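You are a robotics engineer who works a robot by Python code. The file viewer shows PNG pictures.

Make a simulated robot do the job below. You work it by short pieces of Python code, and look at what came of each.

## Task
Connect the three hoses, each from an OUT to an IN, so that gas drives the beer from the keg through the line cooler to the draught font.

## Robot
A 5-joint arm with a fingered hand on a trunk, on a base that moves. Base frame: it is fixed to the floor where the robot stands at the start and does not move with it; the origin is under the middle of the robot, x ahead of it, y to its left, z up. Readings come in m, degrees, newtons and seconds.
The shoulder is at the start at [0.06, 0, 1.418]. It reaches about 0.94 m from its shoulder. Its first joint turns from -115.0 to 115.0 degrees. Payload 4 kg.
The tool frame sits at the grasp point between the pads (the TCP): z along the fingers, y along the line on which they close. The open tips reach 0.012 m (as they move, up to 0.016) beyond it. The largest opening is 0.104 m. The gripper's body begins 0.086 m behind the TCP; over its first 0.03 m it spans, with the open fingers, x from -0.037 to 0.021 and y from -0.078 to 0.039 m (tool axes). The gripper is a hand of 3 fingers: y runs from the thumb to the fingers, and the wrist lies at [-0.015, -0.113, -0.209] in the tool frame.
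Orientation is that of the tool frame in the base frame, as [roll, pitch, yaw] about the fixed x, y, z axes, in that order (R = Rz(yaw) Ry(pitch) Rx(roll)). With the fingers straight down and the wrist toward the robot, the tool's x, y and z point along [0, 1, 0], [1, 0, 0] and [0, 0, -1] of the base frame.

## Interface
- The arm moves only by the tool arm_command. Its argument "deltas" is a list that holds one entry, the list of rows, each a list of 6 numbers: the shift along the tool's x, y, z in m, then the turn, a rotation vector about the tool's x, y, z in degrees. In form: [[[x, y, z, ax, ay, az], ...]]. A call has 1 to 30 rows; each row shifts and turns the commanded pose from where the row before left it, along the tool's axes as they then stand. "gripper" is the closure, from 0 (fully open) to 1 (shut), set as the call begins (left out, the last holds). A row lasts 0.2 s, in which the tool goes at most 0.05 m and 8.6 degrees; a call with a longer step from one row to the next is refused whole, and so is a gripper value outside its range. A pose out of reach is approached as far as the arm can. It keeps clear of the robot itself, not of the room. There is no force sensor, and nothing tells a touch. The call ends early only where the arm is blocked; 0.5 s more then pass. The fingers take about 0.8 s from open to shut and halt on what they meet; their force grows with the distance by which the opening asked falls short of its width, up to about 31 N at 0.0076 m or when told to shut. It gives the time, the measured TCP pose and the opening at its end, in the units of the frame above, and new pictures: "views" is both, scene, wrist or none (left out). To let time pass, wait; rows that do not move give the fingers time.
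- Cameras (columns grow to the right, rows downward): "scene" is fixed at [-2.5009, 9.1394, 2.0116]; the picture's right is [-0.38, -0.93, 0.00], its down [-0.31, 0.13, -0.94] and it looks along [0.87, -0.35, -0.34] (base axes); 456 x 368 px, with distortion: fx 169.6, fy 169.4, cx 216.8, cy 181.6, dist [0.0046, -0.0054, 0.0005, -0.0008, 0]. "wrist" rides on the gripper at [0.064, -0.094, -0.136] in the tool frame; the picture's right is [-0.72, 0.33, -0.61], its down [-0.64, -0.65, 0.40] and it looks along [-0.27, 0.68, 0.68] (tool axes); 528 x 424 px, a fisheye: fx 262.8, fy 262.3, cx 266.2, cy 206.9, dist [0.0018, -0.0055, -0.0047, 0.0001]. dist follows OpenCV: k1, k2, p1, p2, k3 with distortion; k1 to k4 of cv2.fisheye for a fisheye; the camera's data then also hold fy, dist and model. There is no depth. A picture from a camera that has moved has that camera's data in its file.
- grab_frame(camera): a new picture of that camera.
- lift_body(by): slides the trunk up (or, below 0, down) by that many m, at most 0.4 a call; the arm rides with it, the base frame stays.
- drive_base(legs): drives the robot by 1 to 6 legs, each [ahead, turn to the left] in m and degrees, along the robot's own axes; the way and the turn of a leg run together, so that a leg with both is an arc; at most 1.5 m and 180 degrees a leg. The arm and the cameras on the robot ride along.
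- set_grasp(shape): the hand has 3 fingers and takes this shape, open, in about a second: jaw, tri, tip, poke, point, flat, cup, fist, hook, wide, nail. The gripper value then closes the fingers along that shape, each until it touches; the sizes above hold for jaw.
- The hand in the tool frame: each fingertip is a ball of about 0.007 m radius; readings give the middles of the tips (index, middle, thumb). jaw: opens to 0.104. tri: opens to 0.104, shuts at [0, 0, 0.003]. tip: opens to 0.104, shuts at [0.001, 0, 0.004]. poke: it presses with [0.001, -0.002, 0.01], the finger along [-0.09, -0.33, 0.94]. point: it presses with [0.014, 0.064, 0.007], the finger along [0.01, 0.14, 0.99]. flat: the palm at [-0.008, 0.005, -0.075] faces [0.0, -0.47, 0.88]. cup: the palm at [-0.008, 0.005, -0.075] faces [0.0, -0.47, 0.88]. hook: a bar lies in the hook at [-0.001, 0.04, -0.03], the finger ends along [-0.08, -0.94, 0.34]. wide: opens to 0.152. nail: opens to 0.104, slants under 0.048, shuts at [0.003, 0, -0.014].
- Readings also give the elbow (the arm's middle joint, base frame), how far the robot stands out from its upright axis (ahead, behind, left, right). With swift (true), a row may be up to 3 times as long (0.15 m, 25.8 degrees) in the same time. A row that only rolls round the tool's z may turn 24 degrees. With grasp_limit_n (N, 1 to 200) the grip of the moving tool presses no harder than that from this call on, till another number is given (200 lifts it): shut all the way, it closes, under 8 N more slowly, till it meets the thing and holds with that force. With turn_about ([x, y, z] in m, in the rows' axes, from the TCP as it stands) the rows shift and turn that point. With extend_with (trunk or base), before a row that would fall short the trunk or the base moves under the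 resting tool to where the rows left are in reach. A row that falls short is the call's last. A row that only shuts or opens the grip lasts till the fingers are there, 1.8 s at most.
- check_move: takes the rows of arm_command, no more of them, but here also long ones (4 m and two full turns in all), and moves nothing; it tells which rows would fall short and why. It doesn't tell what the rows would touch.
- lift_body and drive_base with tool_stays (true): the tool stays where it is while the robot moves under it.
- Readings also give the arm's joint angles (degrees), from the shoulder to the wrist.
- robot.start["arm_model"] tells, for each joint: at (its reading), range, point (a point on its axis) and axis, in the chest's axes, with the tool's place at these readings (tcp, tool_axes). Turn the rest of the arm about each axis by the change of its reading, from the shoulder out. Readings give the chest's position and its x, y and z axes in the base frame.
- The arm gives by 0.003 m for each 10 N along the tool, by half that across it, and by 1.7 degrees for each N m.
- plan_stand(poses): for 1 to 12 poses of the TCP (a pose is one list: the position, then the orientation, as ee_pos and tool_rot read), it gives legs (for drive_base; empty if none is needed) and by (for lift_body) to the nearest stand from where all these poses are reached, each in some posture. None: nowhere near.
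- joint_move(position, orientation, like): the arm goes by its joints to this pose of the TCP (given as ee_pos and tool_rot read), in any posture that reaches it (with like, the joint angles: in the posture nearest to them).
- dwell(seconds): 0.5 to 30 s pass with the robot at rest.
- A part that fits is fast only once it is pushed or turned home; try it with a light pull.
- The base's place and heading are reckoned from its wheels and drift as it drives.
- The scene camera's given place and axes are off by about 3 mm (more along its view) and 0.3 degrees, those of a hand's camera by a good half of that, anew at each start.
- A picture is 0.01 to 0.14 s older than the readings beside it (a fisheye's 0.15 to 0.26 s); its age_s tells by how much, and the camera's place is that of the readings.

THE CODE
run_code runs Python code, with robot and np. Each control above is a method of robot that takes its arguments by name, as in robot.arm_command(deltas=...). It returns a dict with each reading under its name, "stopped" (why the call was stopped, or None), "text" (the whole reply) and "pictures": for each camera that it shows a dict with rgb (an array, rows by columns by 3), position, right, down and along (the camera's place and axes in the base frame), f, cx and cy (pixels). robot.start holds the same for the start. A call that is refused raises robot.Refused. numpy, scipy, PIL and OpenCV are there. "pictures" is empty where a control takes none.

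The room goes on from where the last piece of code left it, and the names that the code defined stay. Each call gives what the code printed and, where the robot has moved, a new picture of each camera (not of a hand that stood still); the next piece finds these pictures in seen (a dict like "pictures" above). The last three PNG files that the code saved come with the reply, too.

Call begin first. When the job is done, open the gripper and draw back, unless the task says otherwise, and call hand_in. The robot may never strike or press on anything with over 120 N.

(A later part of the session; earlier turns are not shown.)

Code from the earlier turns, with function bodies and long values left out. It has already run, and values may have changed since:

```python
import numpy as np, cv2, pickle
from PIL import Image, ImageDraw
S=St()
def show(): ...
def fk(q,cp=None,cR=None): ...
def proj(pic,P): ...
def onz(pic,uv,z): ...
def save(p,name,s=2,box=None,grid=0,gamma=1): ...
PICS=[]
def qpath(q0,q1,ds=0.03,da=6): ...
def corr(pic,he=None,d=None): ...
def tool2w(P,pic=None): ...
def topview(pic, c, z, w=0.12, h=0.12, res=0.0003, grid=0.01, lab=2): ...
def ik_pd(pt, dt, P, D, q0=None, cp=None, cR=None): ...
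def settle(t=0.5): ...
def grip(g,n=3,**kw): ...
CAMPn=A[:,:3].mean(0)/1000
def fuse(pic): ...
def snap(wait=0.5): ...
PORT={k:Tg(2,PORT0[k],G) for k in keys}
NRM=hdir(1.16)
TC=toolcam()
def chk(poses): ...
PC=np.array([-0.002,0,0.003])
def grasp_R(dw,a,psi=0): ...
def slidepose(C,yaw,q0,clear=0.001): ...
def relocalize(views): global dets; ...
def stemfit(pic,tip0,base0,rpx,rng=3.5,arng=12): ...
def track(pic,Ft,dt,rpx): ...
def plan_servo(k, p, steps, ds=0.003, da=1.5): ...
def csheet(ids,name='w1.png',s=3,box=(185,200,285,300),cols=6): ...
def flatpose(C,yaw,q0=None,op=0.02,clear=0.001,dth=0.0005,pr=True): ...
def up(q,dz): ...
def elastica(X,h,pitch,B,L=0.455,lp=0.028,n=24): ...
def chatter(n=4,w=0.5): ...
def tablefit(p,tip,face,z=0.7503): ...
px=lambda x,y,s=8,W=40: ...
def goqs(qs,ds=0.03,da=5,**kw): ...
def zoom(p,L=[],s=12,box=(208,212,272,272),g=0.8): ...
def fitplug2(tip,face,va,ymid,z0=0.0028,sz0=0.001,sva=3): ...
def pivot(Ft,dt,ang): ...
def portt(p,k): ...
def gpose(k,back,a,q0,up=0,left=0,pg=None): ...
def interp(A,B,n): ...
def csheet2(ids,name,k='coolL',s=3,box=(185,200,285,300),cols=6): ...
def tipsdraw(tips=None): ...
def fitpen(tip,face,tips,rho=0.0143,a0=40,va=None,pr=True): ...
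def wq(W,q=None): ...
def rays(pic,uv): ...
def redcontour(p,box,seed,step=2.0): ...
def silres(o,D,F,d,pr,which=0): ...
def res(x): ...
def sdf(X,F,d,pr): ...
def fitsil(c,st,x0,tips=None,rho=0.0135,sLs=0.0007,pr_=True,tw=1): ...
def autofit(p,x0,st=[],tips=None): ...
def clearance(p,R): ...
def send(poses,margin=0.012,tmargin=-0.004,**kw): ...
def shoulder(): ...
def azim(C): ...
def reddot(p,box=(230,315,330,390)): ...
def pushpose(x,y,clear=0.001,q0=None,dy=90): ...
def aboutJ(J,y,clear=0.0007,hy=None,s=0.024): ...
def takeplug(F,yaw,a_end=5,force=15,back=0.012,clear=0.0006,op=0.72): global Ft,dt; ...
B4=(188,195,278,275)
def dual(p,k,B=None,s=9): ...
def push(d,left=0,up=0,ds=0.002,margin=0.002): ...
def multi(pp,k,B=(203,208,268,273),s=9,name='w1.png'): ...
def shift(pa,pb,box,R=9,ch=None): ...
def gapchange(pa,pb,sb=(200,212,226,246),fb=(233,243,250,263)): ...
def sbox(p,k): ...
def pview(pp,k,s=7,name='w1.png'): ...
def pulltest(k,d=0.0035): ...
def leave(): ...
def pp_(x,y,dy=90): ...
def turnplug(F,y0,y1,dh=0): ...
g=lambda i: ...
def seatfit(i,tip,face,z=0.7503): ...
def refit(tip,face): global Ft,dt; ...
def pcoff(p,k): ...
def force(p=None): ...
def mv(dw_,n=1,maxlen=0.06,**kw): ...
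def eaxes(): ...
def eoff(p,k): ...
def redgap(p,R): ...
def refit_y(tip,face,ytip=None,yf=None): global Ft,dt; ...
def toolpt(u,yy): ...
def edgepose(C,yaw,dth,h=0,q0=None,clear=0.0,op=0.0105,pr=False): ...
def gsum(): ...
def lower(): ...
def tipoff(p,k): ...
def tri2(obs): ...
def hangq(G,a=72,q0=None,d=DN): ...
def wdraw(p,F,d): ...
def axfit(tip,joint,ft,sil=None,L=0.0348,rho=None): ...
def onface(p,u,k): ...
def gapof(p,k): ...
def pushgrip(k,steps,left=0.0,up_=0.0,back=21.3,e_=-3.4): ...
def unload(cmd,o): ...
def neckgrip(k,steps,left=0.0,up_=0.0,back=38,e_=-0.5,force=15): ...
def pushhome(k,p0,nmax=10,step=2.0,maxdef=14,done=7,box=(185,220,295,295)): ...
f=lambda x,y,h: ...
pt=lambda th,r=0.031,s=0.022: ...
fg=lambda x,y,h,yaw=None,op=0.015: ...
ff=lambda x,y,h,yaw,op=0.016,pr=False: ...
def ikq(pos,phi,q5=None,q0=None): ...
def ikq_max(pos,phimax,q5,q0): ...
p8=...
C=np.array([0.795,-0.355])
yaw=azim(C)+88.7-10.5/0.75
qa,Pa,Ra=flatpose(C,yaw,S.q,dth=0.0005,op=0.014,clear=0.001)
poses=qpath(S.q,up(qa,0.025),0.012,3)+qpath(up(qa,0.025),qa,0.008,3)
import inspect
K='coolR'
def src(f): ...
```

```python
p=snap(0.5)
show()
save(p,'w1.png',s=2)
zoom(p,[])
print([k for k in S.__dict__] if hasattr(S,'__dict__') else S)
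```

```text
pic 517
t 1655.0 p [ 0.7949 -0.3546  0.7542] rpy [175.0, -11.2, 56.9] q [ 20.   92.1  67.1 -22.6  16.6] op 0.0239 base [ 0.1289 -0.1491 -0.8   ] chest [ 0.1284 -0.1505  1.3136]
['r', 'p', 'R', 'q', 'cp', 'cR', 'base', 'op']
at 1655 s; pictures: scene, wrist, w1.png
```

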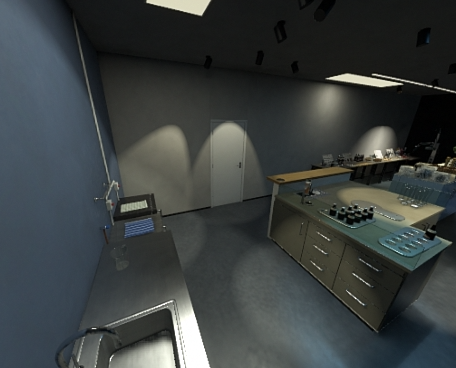

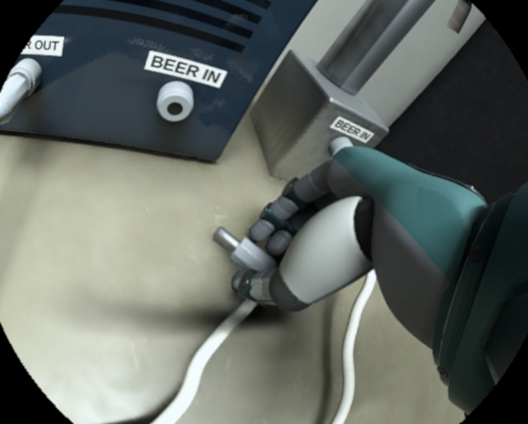

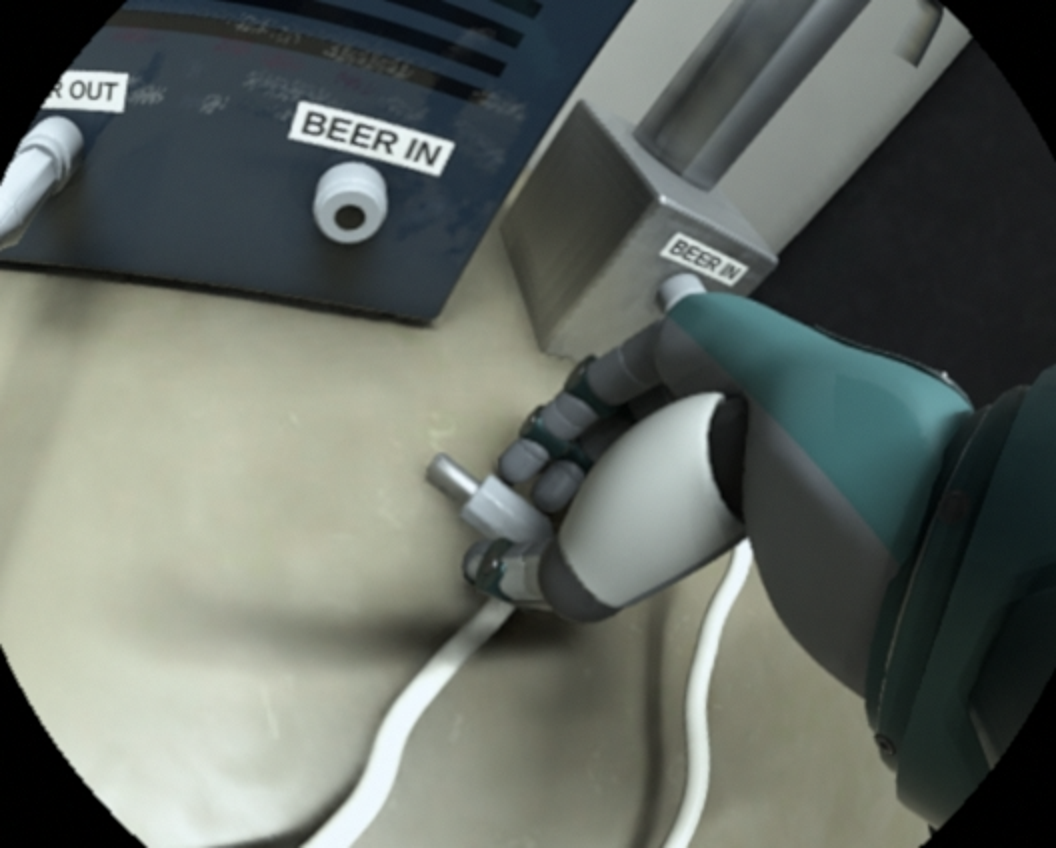

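```python
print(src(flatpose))
Image.fromarray(zoom(p,[],12,(205,215,290,300),0.8)).save('w1.png')
print(tool2w(np.array(S.r['fingertips'])))
print(np.array(S.r['fingertips']))
```

```text
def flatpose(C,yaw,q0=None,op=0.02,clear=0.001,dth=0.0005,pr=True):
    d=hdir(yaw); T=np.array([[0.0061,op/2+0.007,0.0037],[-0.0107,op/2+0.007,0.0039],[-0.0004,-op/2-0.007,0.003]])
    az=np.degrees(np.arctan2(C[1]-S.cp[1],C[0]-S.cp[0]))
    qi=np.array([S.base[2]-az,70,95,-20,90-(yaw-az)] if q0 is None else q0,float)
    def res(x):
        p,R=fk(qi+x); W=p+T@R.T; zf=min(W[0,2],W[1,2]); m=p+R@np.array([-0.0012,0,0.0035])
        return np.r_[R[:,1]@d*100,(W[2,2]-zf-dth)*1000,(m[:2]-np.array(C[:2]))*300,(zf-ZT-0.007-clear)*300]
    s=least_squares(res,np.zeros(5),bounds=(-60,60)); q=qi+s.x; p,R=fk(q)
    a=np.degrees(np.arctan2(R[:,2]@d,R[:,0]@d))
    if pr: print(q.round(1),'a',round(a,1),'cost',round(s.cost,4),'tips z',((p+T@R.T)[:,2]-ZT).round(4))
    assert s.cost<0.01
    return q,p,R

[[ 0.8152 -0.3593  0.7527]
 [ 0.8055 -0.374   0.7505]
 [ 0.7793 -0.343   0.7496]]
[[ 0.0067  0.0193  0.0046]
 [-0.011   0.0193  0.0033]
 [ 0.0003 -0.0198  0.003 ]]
at 1655 s; pictures: w1.png
```

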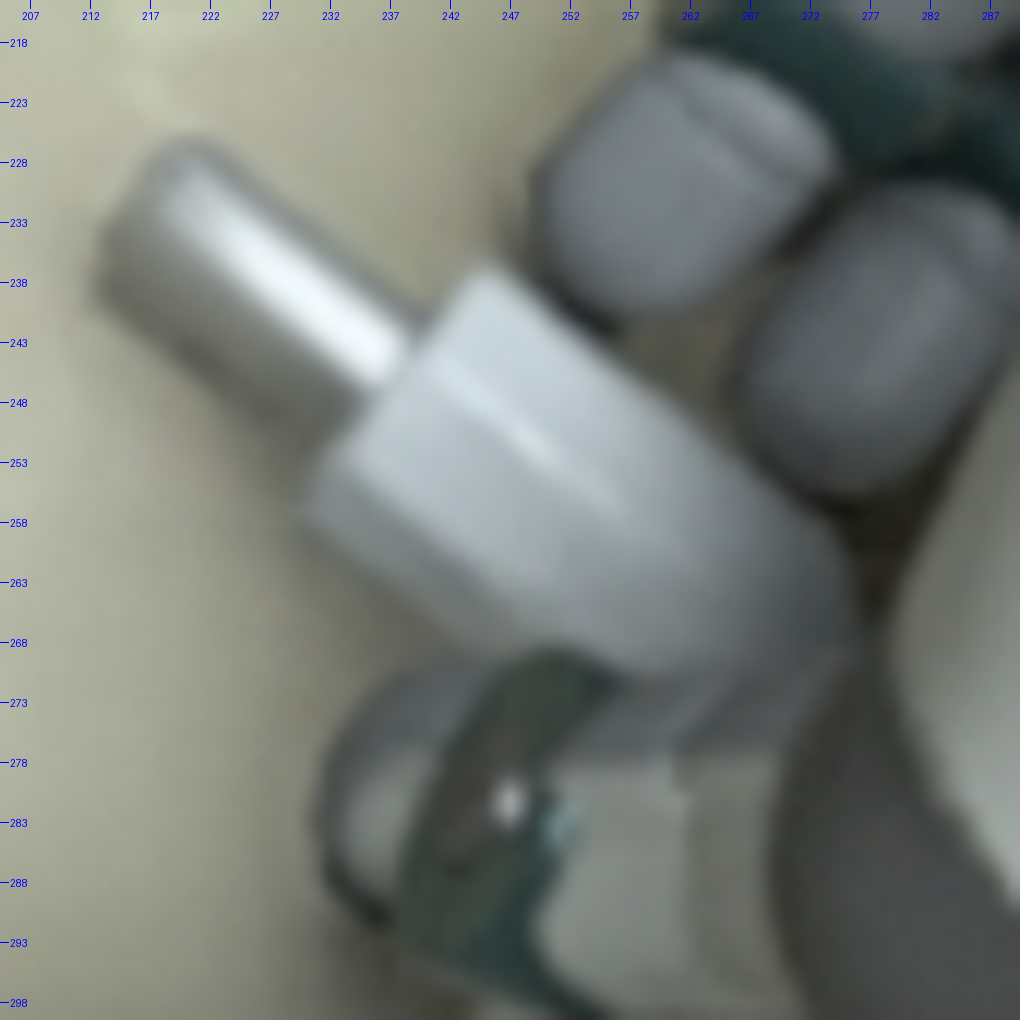

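```python
F,dw=tablefit(p,(216.4,232.6),(237.3,247.3))
grip(1,6,grasp_limit_n=3); p1=snap(0)
print(gsum(),S.op,tool2w(np.array(S.r['fingertips'])))
Image.fromarray(zoom(p1,[],12,(205,215,290,300),0.8)).save('w1.png')
```

```text
F [ 0.8025 -0.3437  0.7503] dir 52.8 stem 0.0173
in hand [0.0129 0.0002 0.007 ] [0.978 0.056 0.2  ]
opening 0.0104 [ 0.0066  0.0128  0.0051 -0.0106  0.0119  0.0038 -0.0003 -0.0167  0.0031]
pic 518
(np.float64(29.0), np.float64(-2.2)) 0.0104 [[ 0.81   -0.3557  0.7517]
 [ 0.7998 -0.3695  0.7495]
 [ 0.7816 -0.3452  0.7498]]
at 1657 s; pictures: scene, wrist, w1.png
```

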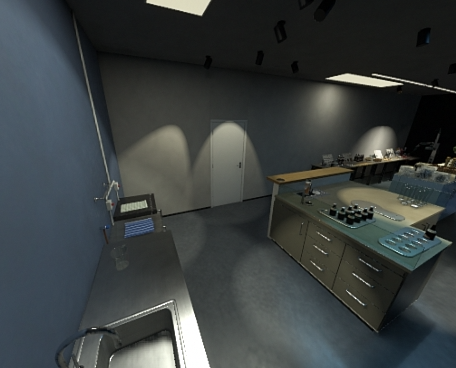

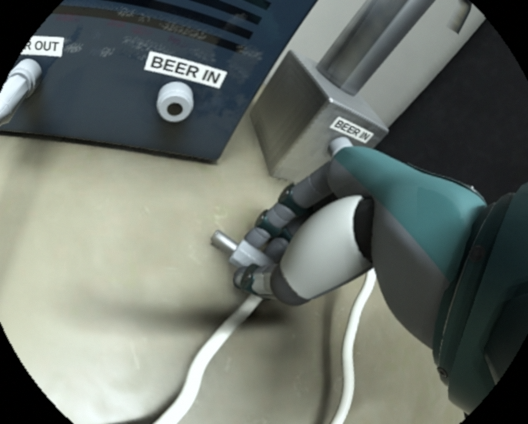

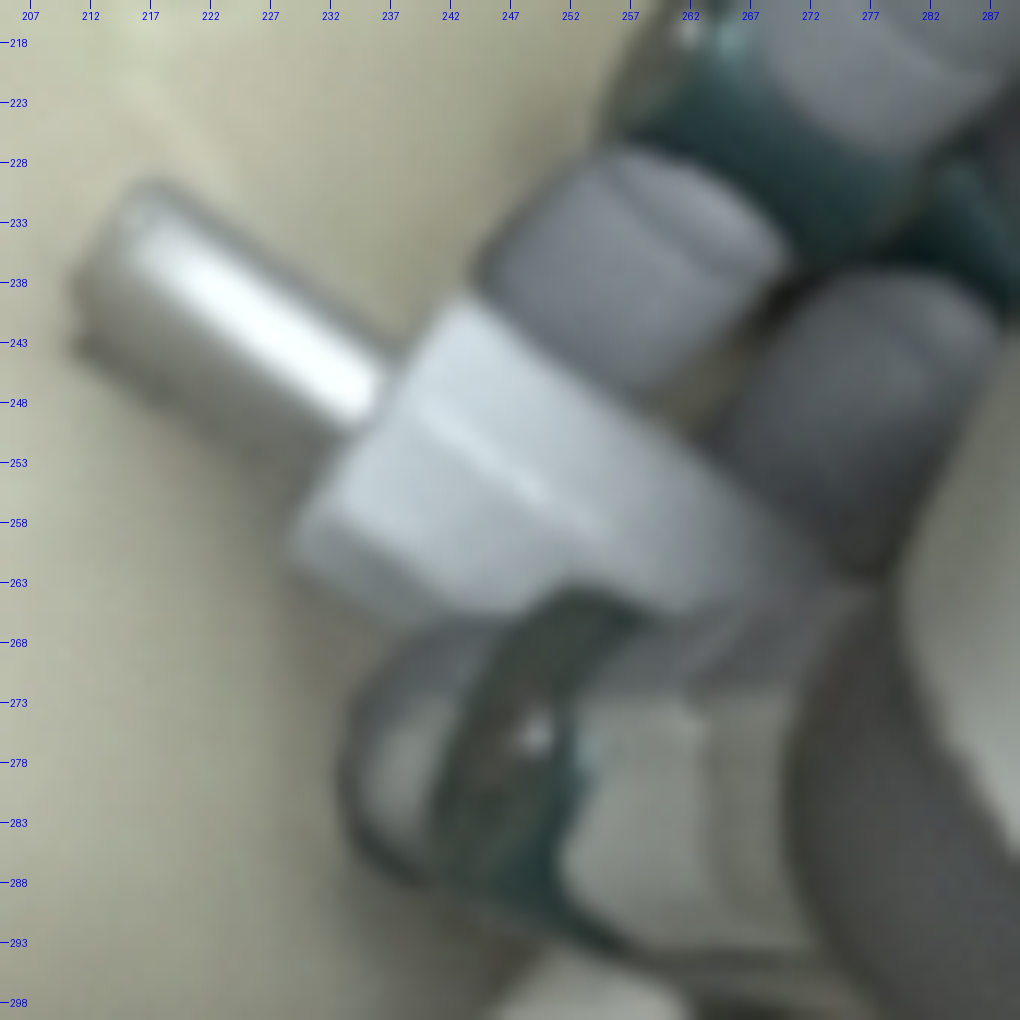

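```python
mv([0,0,-0.0013],1); r=settle(); print(tool2w(np.array(S.r['fingertips']))[:,2])
p2=snap(0)
grip(1,3,grasp_limit_n=10); p3=snap(0); print(gsum(),np.array(S.r['fingertips']).ravel())
grip(1,3,grasp_limit_n=20); p4=snap(0); print(gsum(),np.array(S.r['fingertips']).ravel(),tool2w(np.array(S.r['fingertips']))[:,2])
Image.fromarray(np.hstack([zoom(x,[],7,(205,215,290,300),0.8) for x in (p2,p3,p4)])).save('w1.png')
```

```text
[0.7515 0.7493 0.7496]
pic 519
opening 0.0125 [ 0.0059  0.0119  0.0037 -0.0111  0.0109  0.0038  0.0001 -0.0161  0.0029]
pic 520
(np.float64(27.5), np.float64(-2.3)) [ 0.0059  0.0119  0.0037 -0.0111  0.0109  0.0038  0.0001 -0.0161  0.0029]
opening 0.0107 [ 0.0053  0.0124  0.0041 -0.0111  0.0109  0.0038  0.0004 -0.0147  0.0023]
pic 521
(np.float64(26.4), np.float64(-1.5)) [ 0.0053  0.0124  0.0041 -0.0111  0.0109  0.0038  0.0004 -0.0147  0.0023] [0.7518 0.7487 0.7503]
at 1659 s; pictures: scene, wrist, w1.png
```

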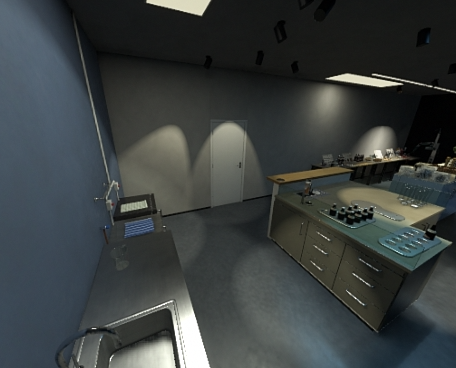

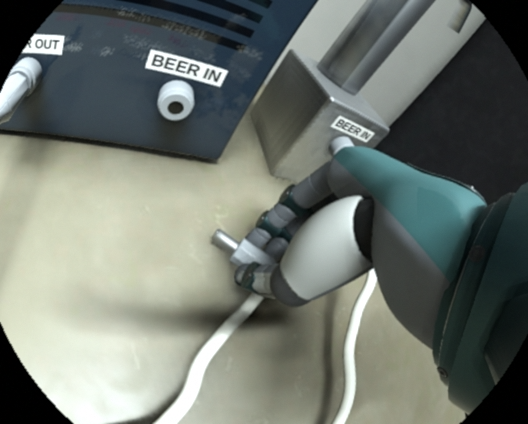

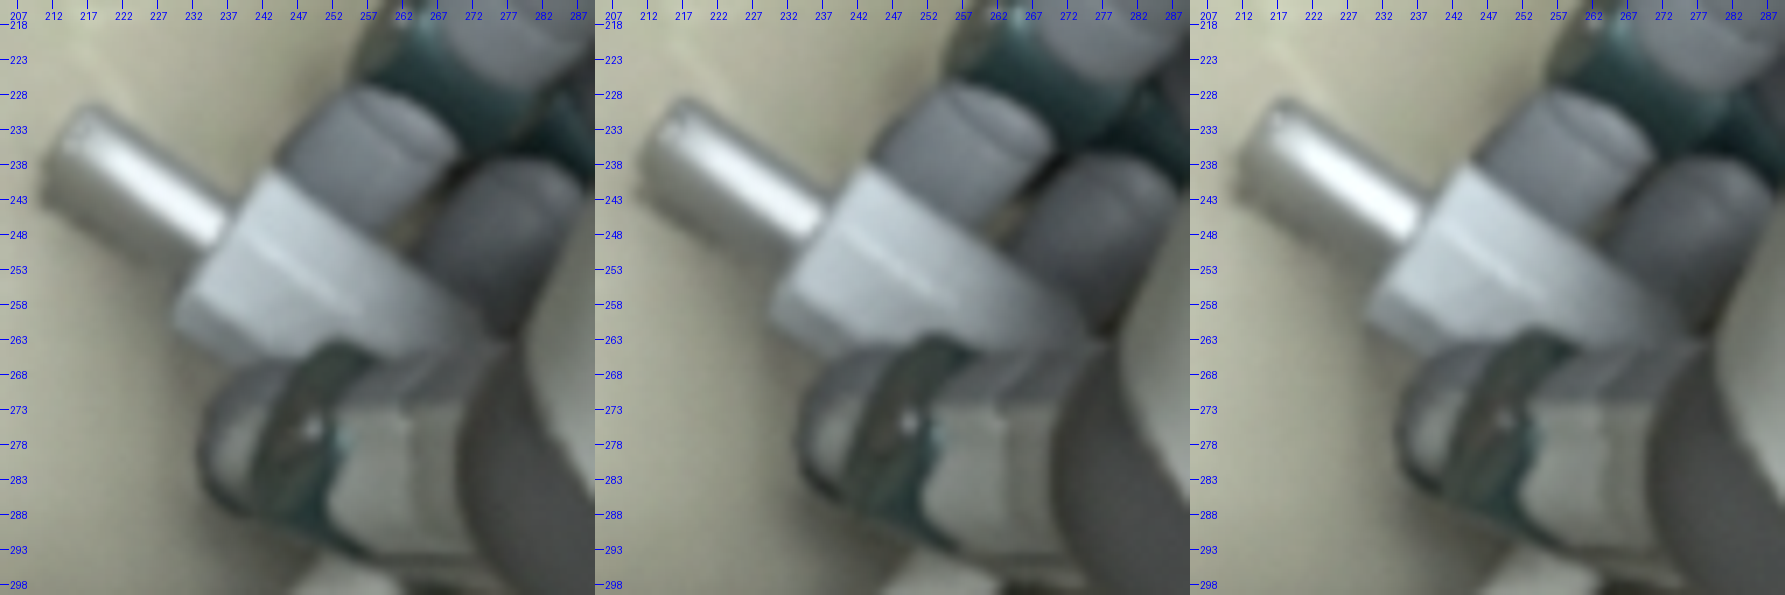

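```python
Image.fromarray(zoom(p4,[],12,(205,215,290,300),0.8)).save('w2.png')
mv([0,0,0.0013],1); p5=snap(0.5)
mv([0,0,0.02],3); p6=snap(0.5); print(gsum(),np.array(S.r['fingertips']).ravel())
Image.fromarray(np.hstack([zoom(x,[],7,(205,215,290,300),0.8) for x in (p4,p5,p6)])).save('w1.png')
print(shift(p4,p6,(230,238,255,262),5), shift(p4,p6,(212,228,236,250),5))
```

```text
pic 522
pic 523
(np.float64(26.4), np.float64(-1.5)) [ 0.0053  0.0124  0.0041 -0.0111  0.0109  0.0038  0.0004 -0.0147  0.0023]
(array([-0.25,  0.25]), np.float32(0.98616064)) (array([0.25, 0.75]), np.float32(0.95370895))
at 1661 s; pictures: scene, wrist, w2.png, w1.png
```

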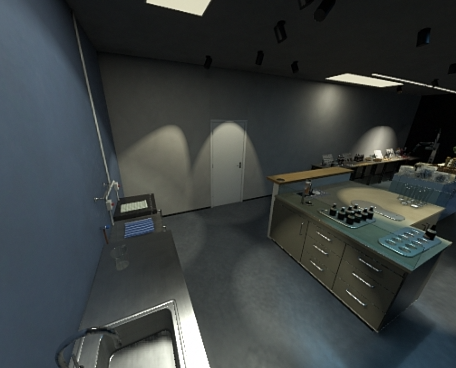

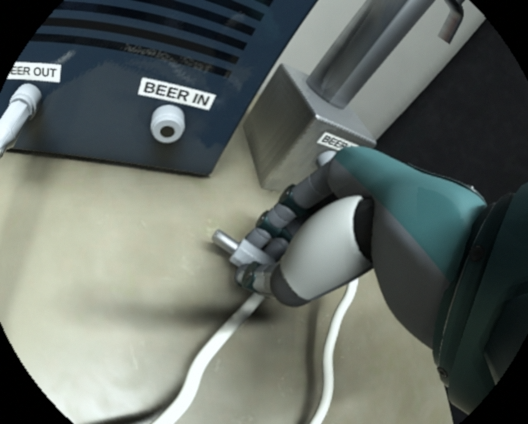

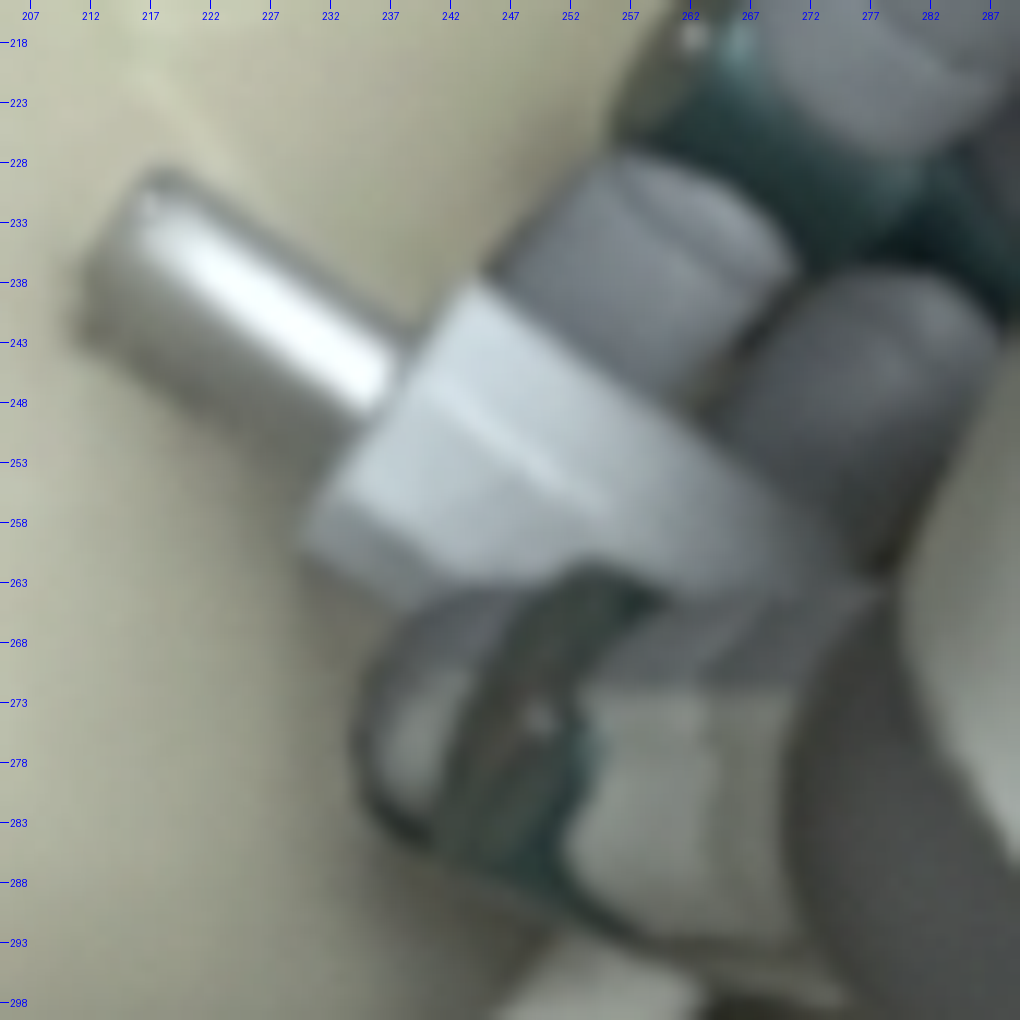

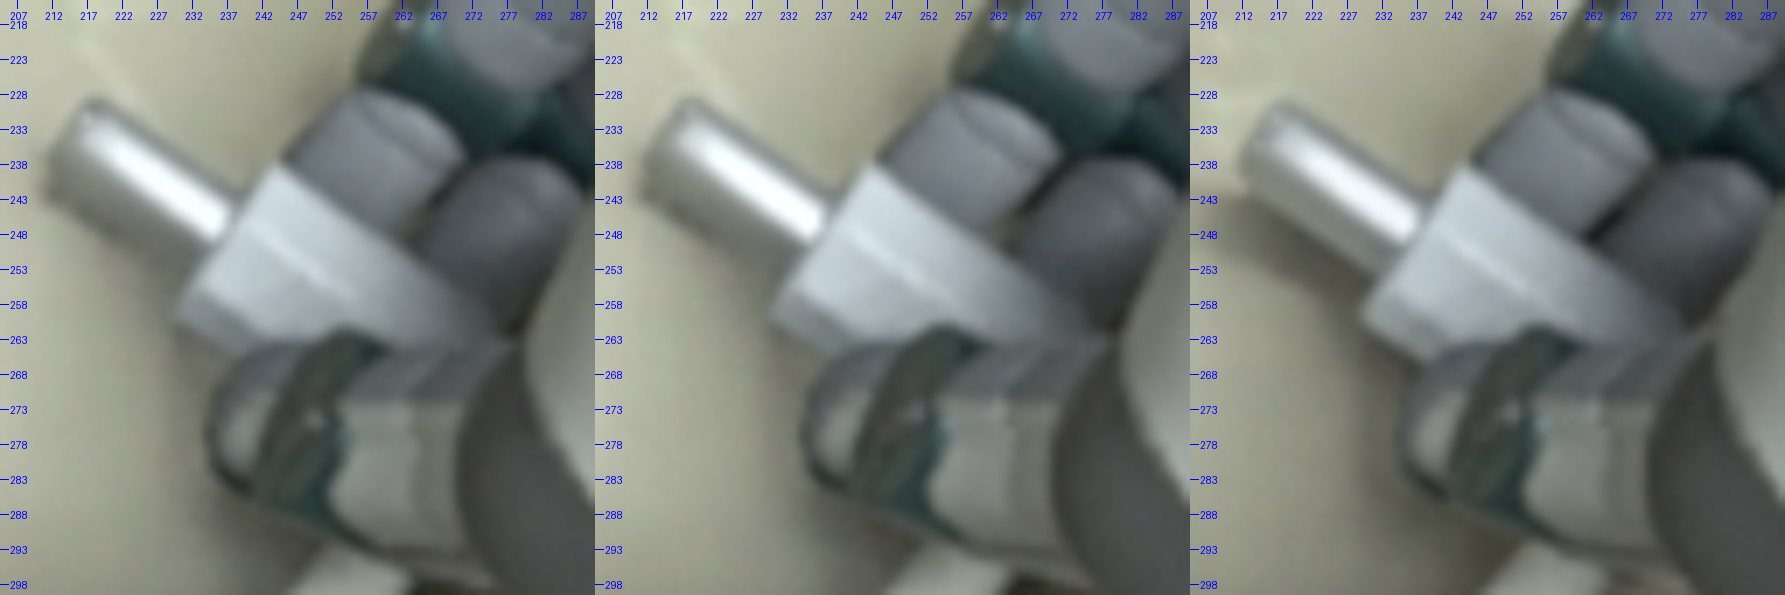

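```python
for i in (521,522):
    ps=corr(fuse(PICS[i])); T_,F_=[(onz(ps,np.array(u,float),0.7503)-ps['tp'])@ps['tR'] for u in ((214.9,235),(236.8,248.7))]
    print(i,(T_*1000).round(1),(F_*1000).round(1),np.linalg.norm(T_-F_))
Ft,dt=seatfit(522,(214.9,235),(236.8,248.7)); print(Ft,dt,np.degrees(np.arctan2(dt[2],dt[0])))
print(PC,B4)
W=[((0.80,-0.335,0.78),45,0),((0.81,-0.31,0.795),25,0),((0.825,-0.287,0.802),0.9,0)]
QS=wq(W)
for q in QS: 
    P_,R_=fk(q); print(q.round(1),P_.round(3),clearance(P_,R_), 'cam',(P_+R_@CAMPn).round(3))
q,c=ik_pd(Ft,dt,PORT[K]-NRM*0.006+[0,0,0.0027],NRM,QS[-1]); P_,R_=fk(q); print(q.round(1),c,clearance(P_,R_),'cam',(P_+R_@CAMPn).round(3))
```

```text
521 [30.2 -2.   9. ] [13.3 -1.9  5.6] 0.017295768907915506
522 [30.2 -1.9  9.2] [13.2 -1.7  5.9] 0.017324901806408503
tip [30.2 -1.9  9.2] F [13.2 -1.7  5.9]
[ 0.0125 -0.0017  0.0057] [ 0.9806 -0.0104  0.1959] 11.29645541385778
[-0.002  0.     0.003] (188, 195, 278, 275)
[ 19.9  88.5  71.3 -23.1  16.6] [ 0.794 -0.354  0.774] (np.float64(0.05196468522324971), np.float64(0.02006351522794181)) cam [ 0.726 -0.264  0.91 ]
[19.9 88.8 57.2 12.6 30.2] [ 0.792 -0.346  0.783] (np.float64(0.04471893207773647), np.float64(0.02407940006985443)) cam [ 0.788 -0.289  0.95 ]
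[17.9 89.1 51.8 27.  53. ] [ 0.799 -0.318  0.797] (np.float64(0.03465118144334334), np.float64(0.03578889047046918)) cam [ 0.829 -0.293  0.97 ]
[15.1 88.  53.2 29.7 80.3] [ 0.812 -0.29   0.804] (np.float64(0.013455746900424614), np.float64(0.0413732877581553)) cam [ 0.849 -0.297  0.976]
[14.1 98.1 30.8 42.2 81.3] 4.9032894994168737e-14 (np.float64(-0.0049996204105533515), np.float64(0.042063034719310166)) cam [ 0.889 -0.296  0.977]
at 1661 s; pictures: none, as the robot has not moved
```

```python
pp=[]
for i in range(1,4):
    goqs([S.q,QS[i]],ds=0.01,da=4,margin=0.008); x=snap(0.5); pp.append(x); s_=shift(p6,x,(230,238,255,262),6); print(gsum(),s_,tipoff(x,K))
    if np.abs(s_[0]).max()>3: break
Image.fromarray(np.hstack([zoom(x,[],6,(195,205,290,300),0.8) for x in pp])).save('w1.png')
```

```text
err mm [ 0.5 -0.4  0.1] deg [-0.04 -0.1   0.08]
pic 524
(np.float64(26.0), np.float64(-1.7)) (array([0.  , 0.75]), np.float32(0.7713767)) gap 58.0 left -35.7 up -19.7
  err mm [-2.1 -0.7 -0.7] deg [0.02 0.16 0.21]
pic 525
(np.float64(26.0), np.float64(-1.7)) (array([0.25, 1.25]), np.float32(0.5598453)) gap 46.9 left -15.5 up -6.3
  err mm [2.2 0.8 0.9] deg [ 0.13 -0.02 -0.06]
pic 526
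(np.float64(26.4), np.float64(-1.9)) (array([-2.75,  3.25]), np.float32(0.3481861)) gap 26.0 left 0.2 up 3.1
at 1668 s; pictures: scene, wrist, w1.png
```

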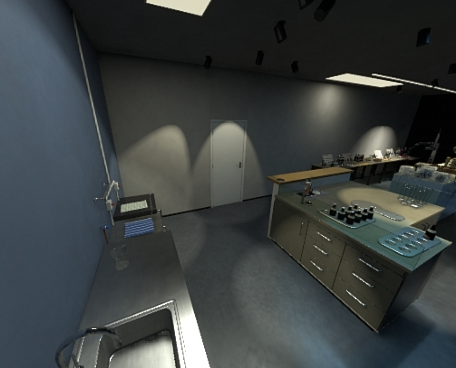

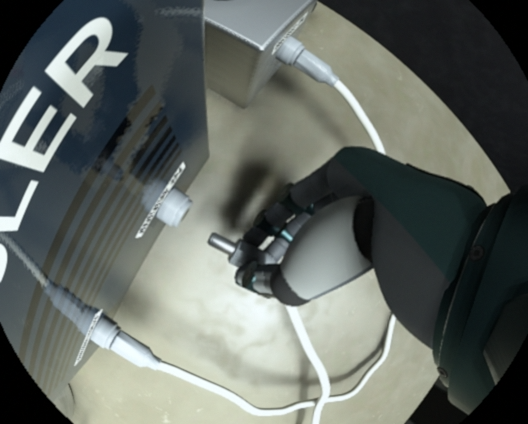

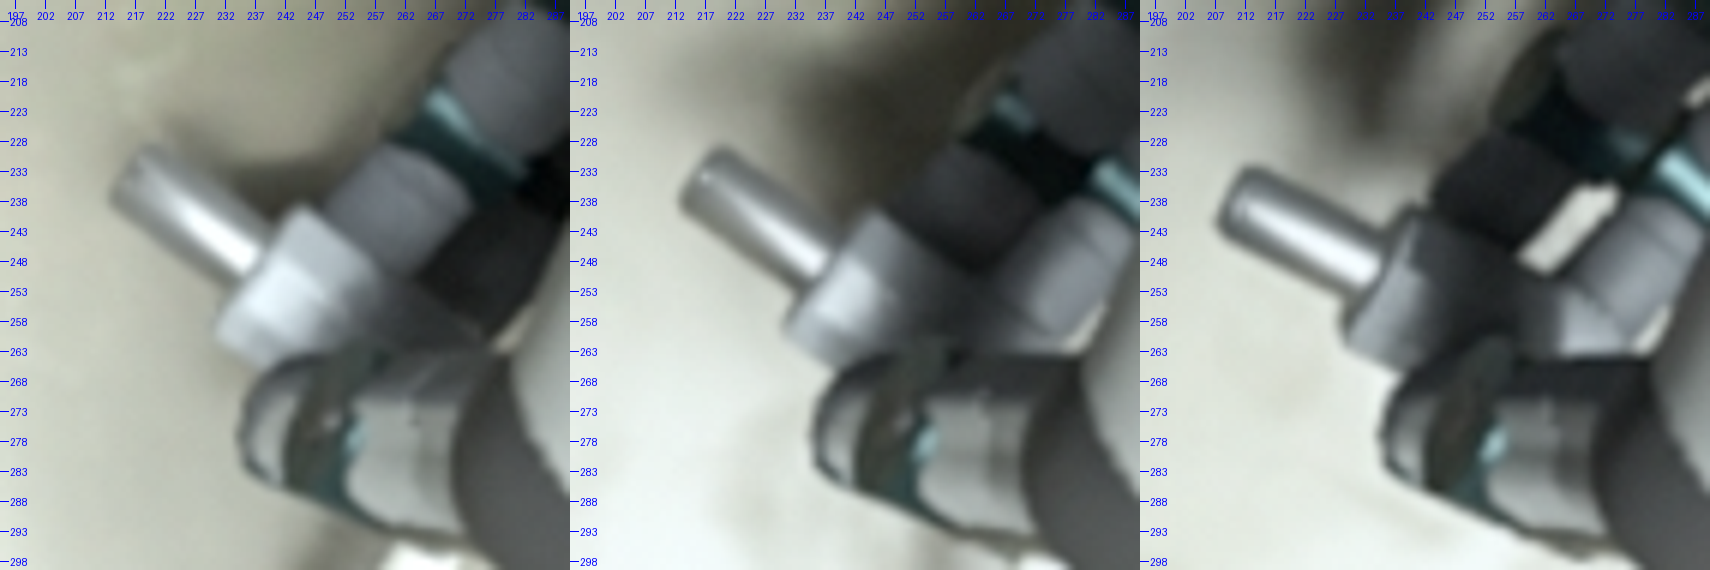

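```python
p=snap(0.5); print(gsum(),np.array(S.r['fingertips']).ravel())
Image.fromarray(zoom(p,[],12,(200,215,285,290),0.7)).save('w1.png')
for yy in (-0.001,-0.002,-0.003):
    print(yy,(toolpt((209.6,237.8),yy)*1000).round(1),(toolpt((233.5,250.3),yy)*1000).round(1))
```

```text
pic 527
(np.float64(26.4), np.float64(-1.9)) [ 0.0069  0.0114  0.0037 -0.0122  0.0112  0.0039  0.0006 -0.0151  0.003 ]
-0.001 [30.4 -1.  17.8] [12.9 -1.  11.1]
-0.002 [30.7 -2.  16.1] [13.5 -2.   9.5]
-0.003 [31.1 -3.  14.5] [14. -3.  8.]
at 1668 s; pictures: scene, wrist, w1.png
```

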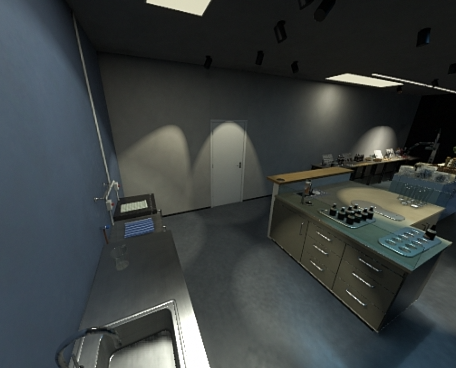

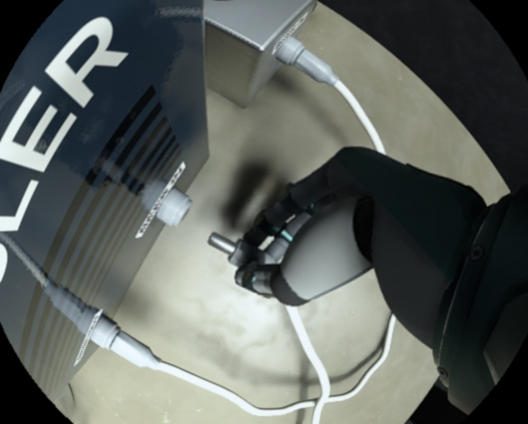

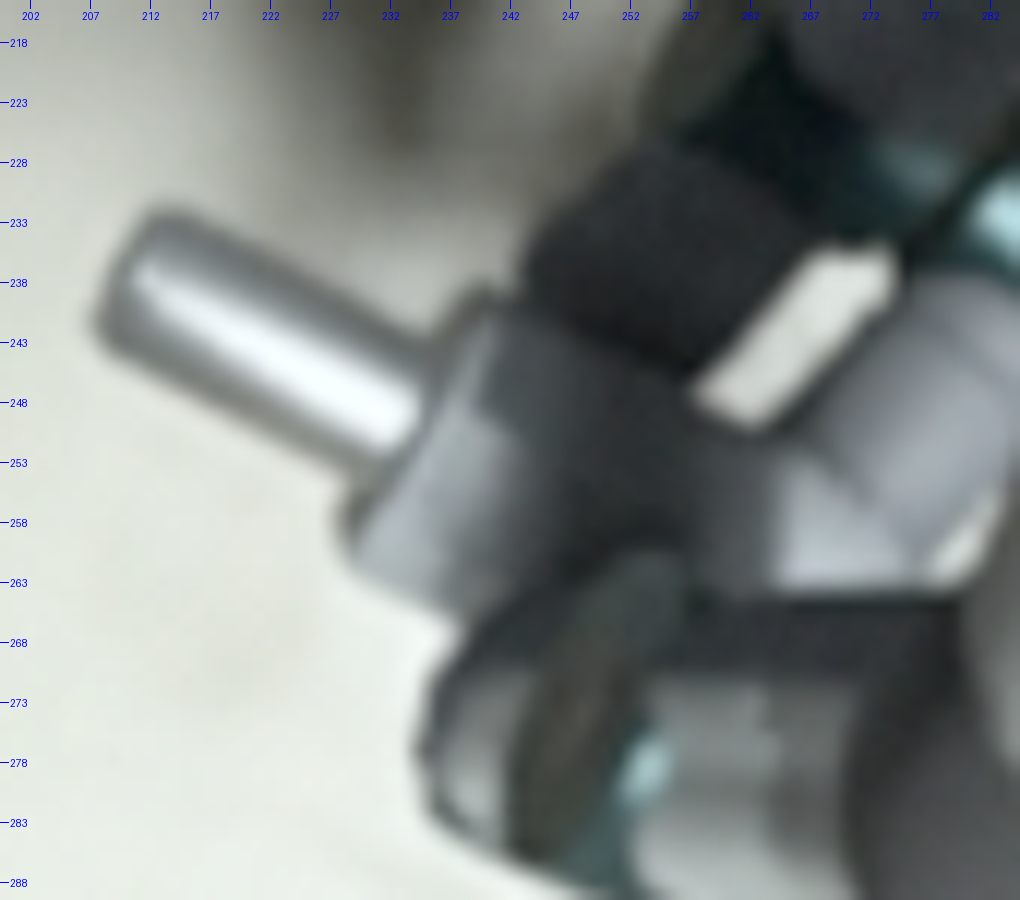

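```python
refit_y((209.6,237.8),(233.7,250.2),ytip=-0.0034,yf=-0.0025)
print(tipoff(p,K))
poses=plan_servo(K,p,[(0.018,0,0,0,0.0027),(0.008,0,0,0,0.0027)])
print(np.array([clearance(*P_) for P_ in poses]).min(0),len(poses), (poses[-1][0]+poses[-1][1]@CAMPn))
send(poses,margin=0.005); p=snap(0.5); print(tipoff(p,K),gsum()); dual(p,K)
```

```text
tip [31.2 -3.4 13.8] F [13.7 -2.5  8.5] len 0.0183
[ 0.014  -0.0025  0.0086] [ 0.955 -0.049  0.291]
gap 24.1 left 3.9 up 0.5
[0.0154 0.0425] 8 [ 0.8559 -0.3003  0.9795]
  err mm [-0.3 -0.9 -1. ] deg [ 0.07 -0.13 -0.18]
pic 528
gap 7.1 left -0.4 up 1.5 (np.float64(26.6), np.float64(-1.5))
[209.6016 237.8105] [233.2593 249.9857] 3.0775496856632114
at 1671 s; pictures: scene, wrist, w1.png
```

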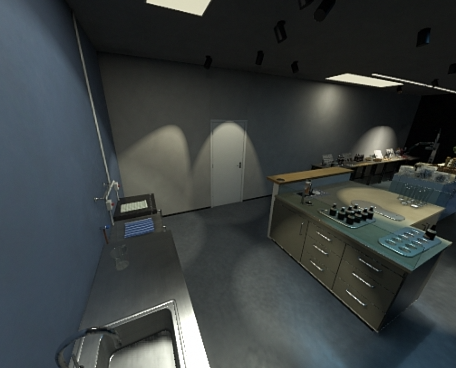

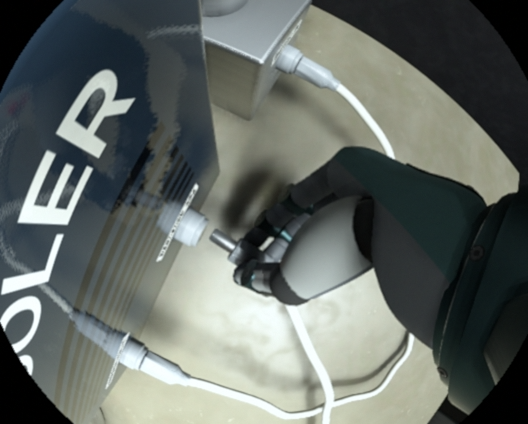

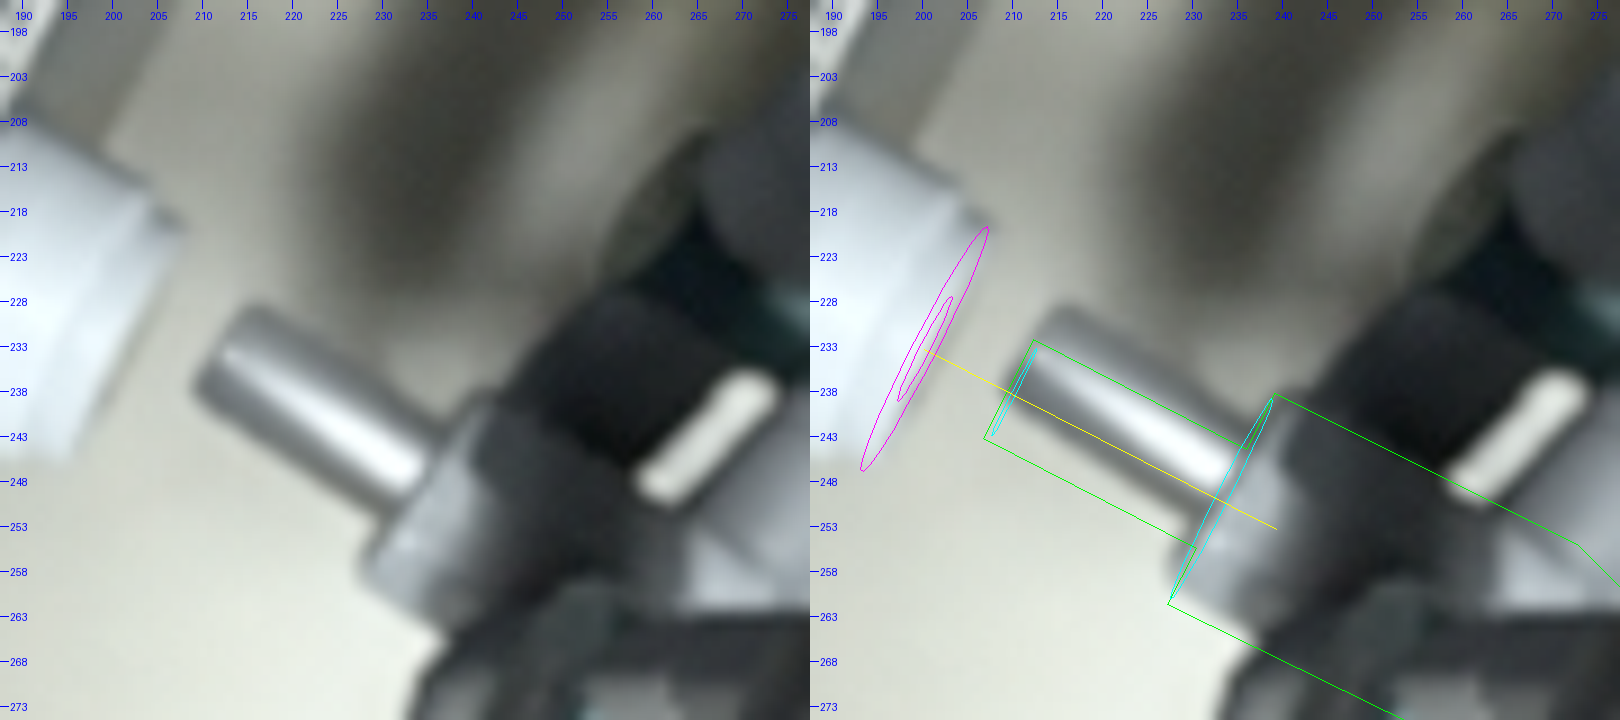

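```python
print(np.array(S.r['fingertips']).ravel())
refit_y((212.3,233.8),(234.6,248.3),ytip=-0.0013,yf=-0.0015)
print(tipoff(p,K))
poses=plan_servo(K,p,[(0.006,0,0,0,0.0027),(0.003,0,0,0,0.0027)],ds=0.002,da=1)
print(np.array([clearance(*P_) for P_ in poses]).min(0),len(poses), (poses[-1][0]+poses[-1][1]@CAMPn))
send(poses,margin=0.005); p=snap(0.5); print(tipoff(p,K),gsum(),np.array(S.r['fingertips']).ravel()); dual(p,K)
```

```text
[ 0.006   0.0121  0.0032 -0.0104  0.0114  0.0037  0.0009 -0.0148  0.003 ]
tip [31.7 -1.3 11. ] F [14.1 -1.5  7.5] len 0.0179
[ 0.0141 -0.0015  0.0075] [0.98  0.011 0.199]
gap 7.6 left -3.7 up 2.6
[0.0095 0.042 ] 9 [ 0.8687 -0.2962  0.9789]
  err mm [-0.7  1.4  0.5] deg [0.1  0.18 0.05]
pic 529
gap 3.7 left 0.3 up 3.3 (np.float64(25.6), np.float64(-1.9)) [ 0.0074  0.0115  0.0039 -0.0124  0.0103  0.0039 -0.0003 -0.0147  0.0032]
[212.3011 233.8116] [234.6701 248.3545] 6.034091187841659
at 1674 s; pictures: scene, wrist, w1.png
```

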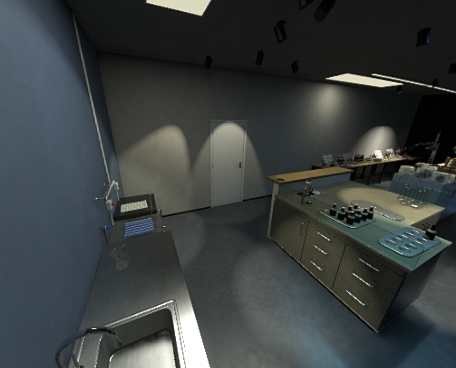

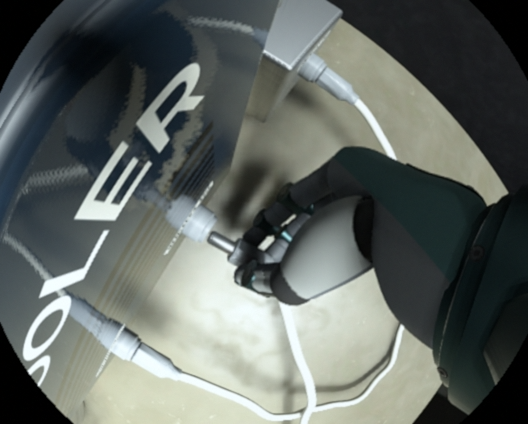

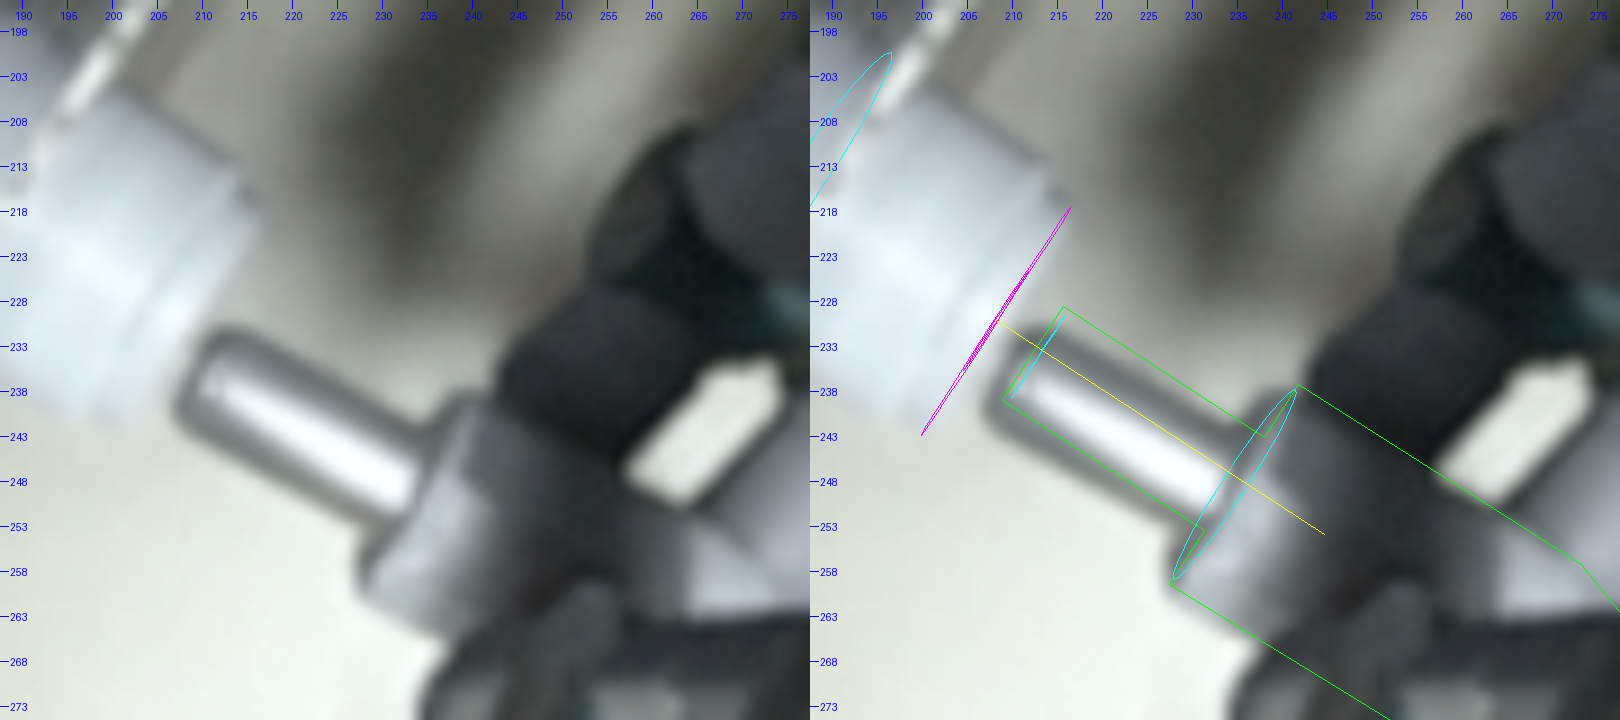

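```python
print(proj(TC,Ft+0.018*dt+[0,-0.001,0])-proj(TC,Ft+0.018*dt),proj(TC,Ft+0.018*dt+[0,0,0.001])-proj(TC,Ft+0.018*dt))
refit_y((209.7,236.3),(233.4,249.5),ytip=-0.0028,yf=-0.0021)
print(tipoff(p,K))
poses=plan_servo(K,p,[(0.0025,None,None,0,0.0027)],ds=0.0015,da=1)
print(np.array([clearance(*P_) for P_ in poses]).min(0),len(poses), (poses[-1][0]+poses[-1][1]@CAMPn))
send(poses,margin=0.005); p=snap(0.5); print(tipoff(p,K),gsum(),np.array(S.r['fingertips']).ravel()); dual(p,K)
```

```text
[-0.6708  1.0671] [-0.669  0.477]
tip [31.9 -2.8 13.2] F [14.1 -2.1  8.7] len 0.0184
[ 0.0144 -0.0021  0.0088] [ 0.968 -0.038  0.248]
gap 3.1 left 2.8 up 2.5
[0.0089 0.0443] 2 [ 0.8693 -0.2976  0.9798]
  err mm [ 1.1 -0.  -0.2] deg [ 0.08  0.01 -0.  ]
pic 530
gap 2.0 left 0.2 up 3.1 (np.float64(25.6), np.float64(-1.9)) [ 0.0074  0.0115  0.0039 -0.0124  0.0103  0.0039 -0.0003 -0.0147  0.0032]
[209.7016 236.3109] [232.9357 249.2544] 4.825628044075622
at 1675 s; pictures: scene, wrist, w1.png
```

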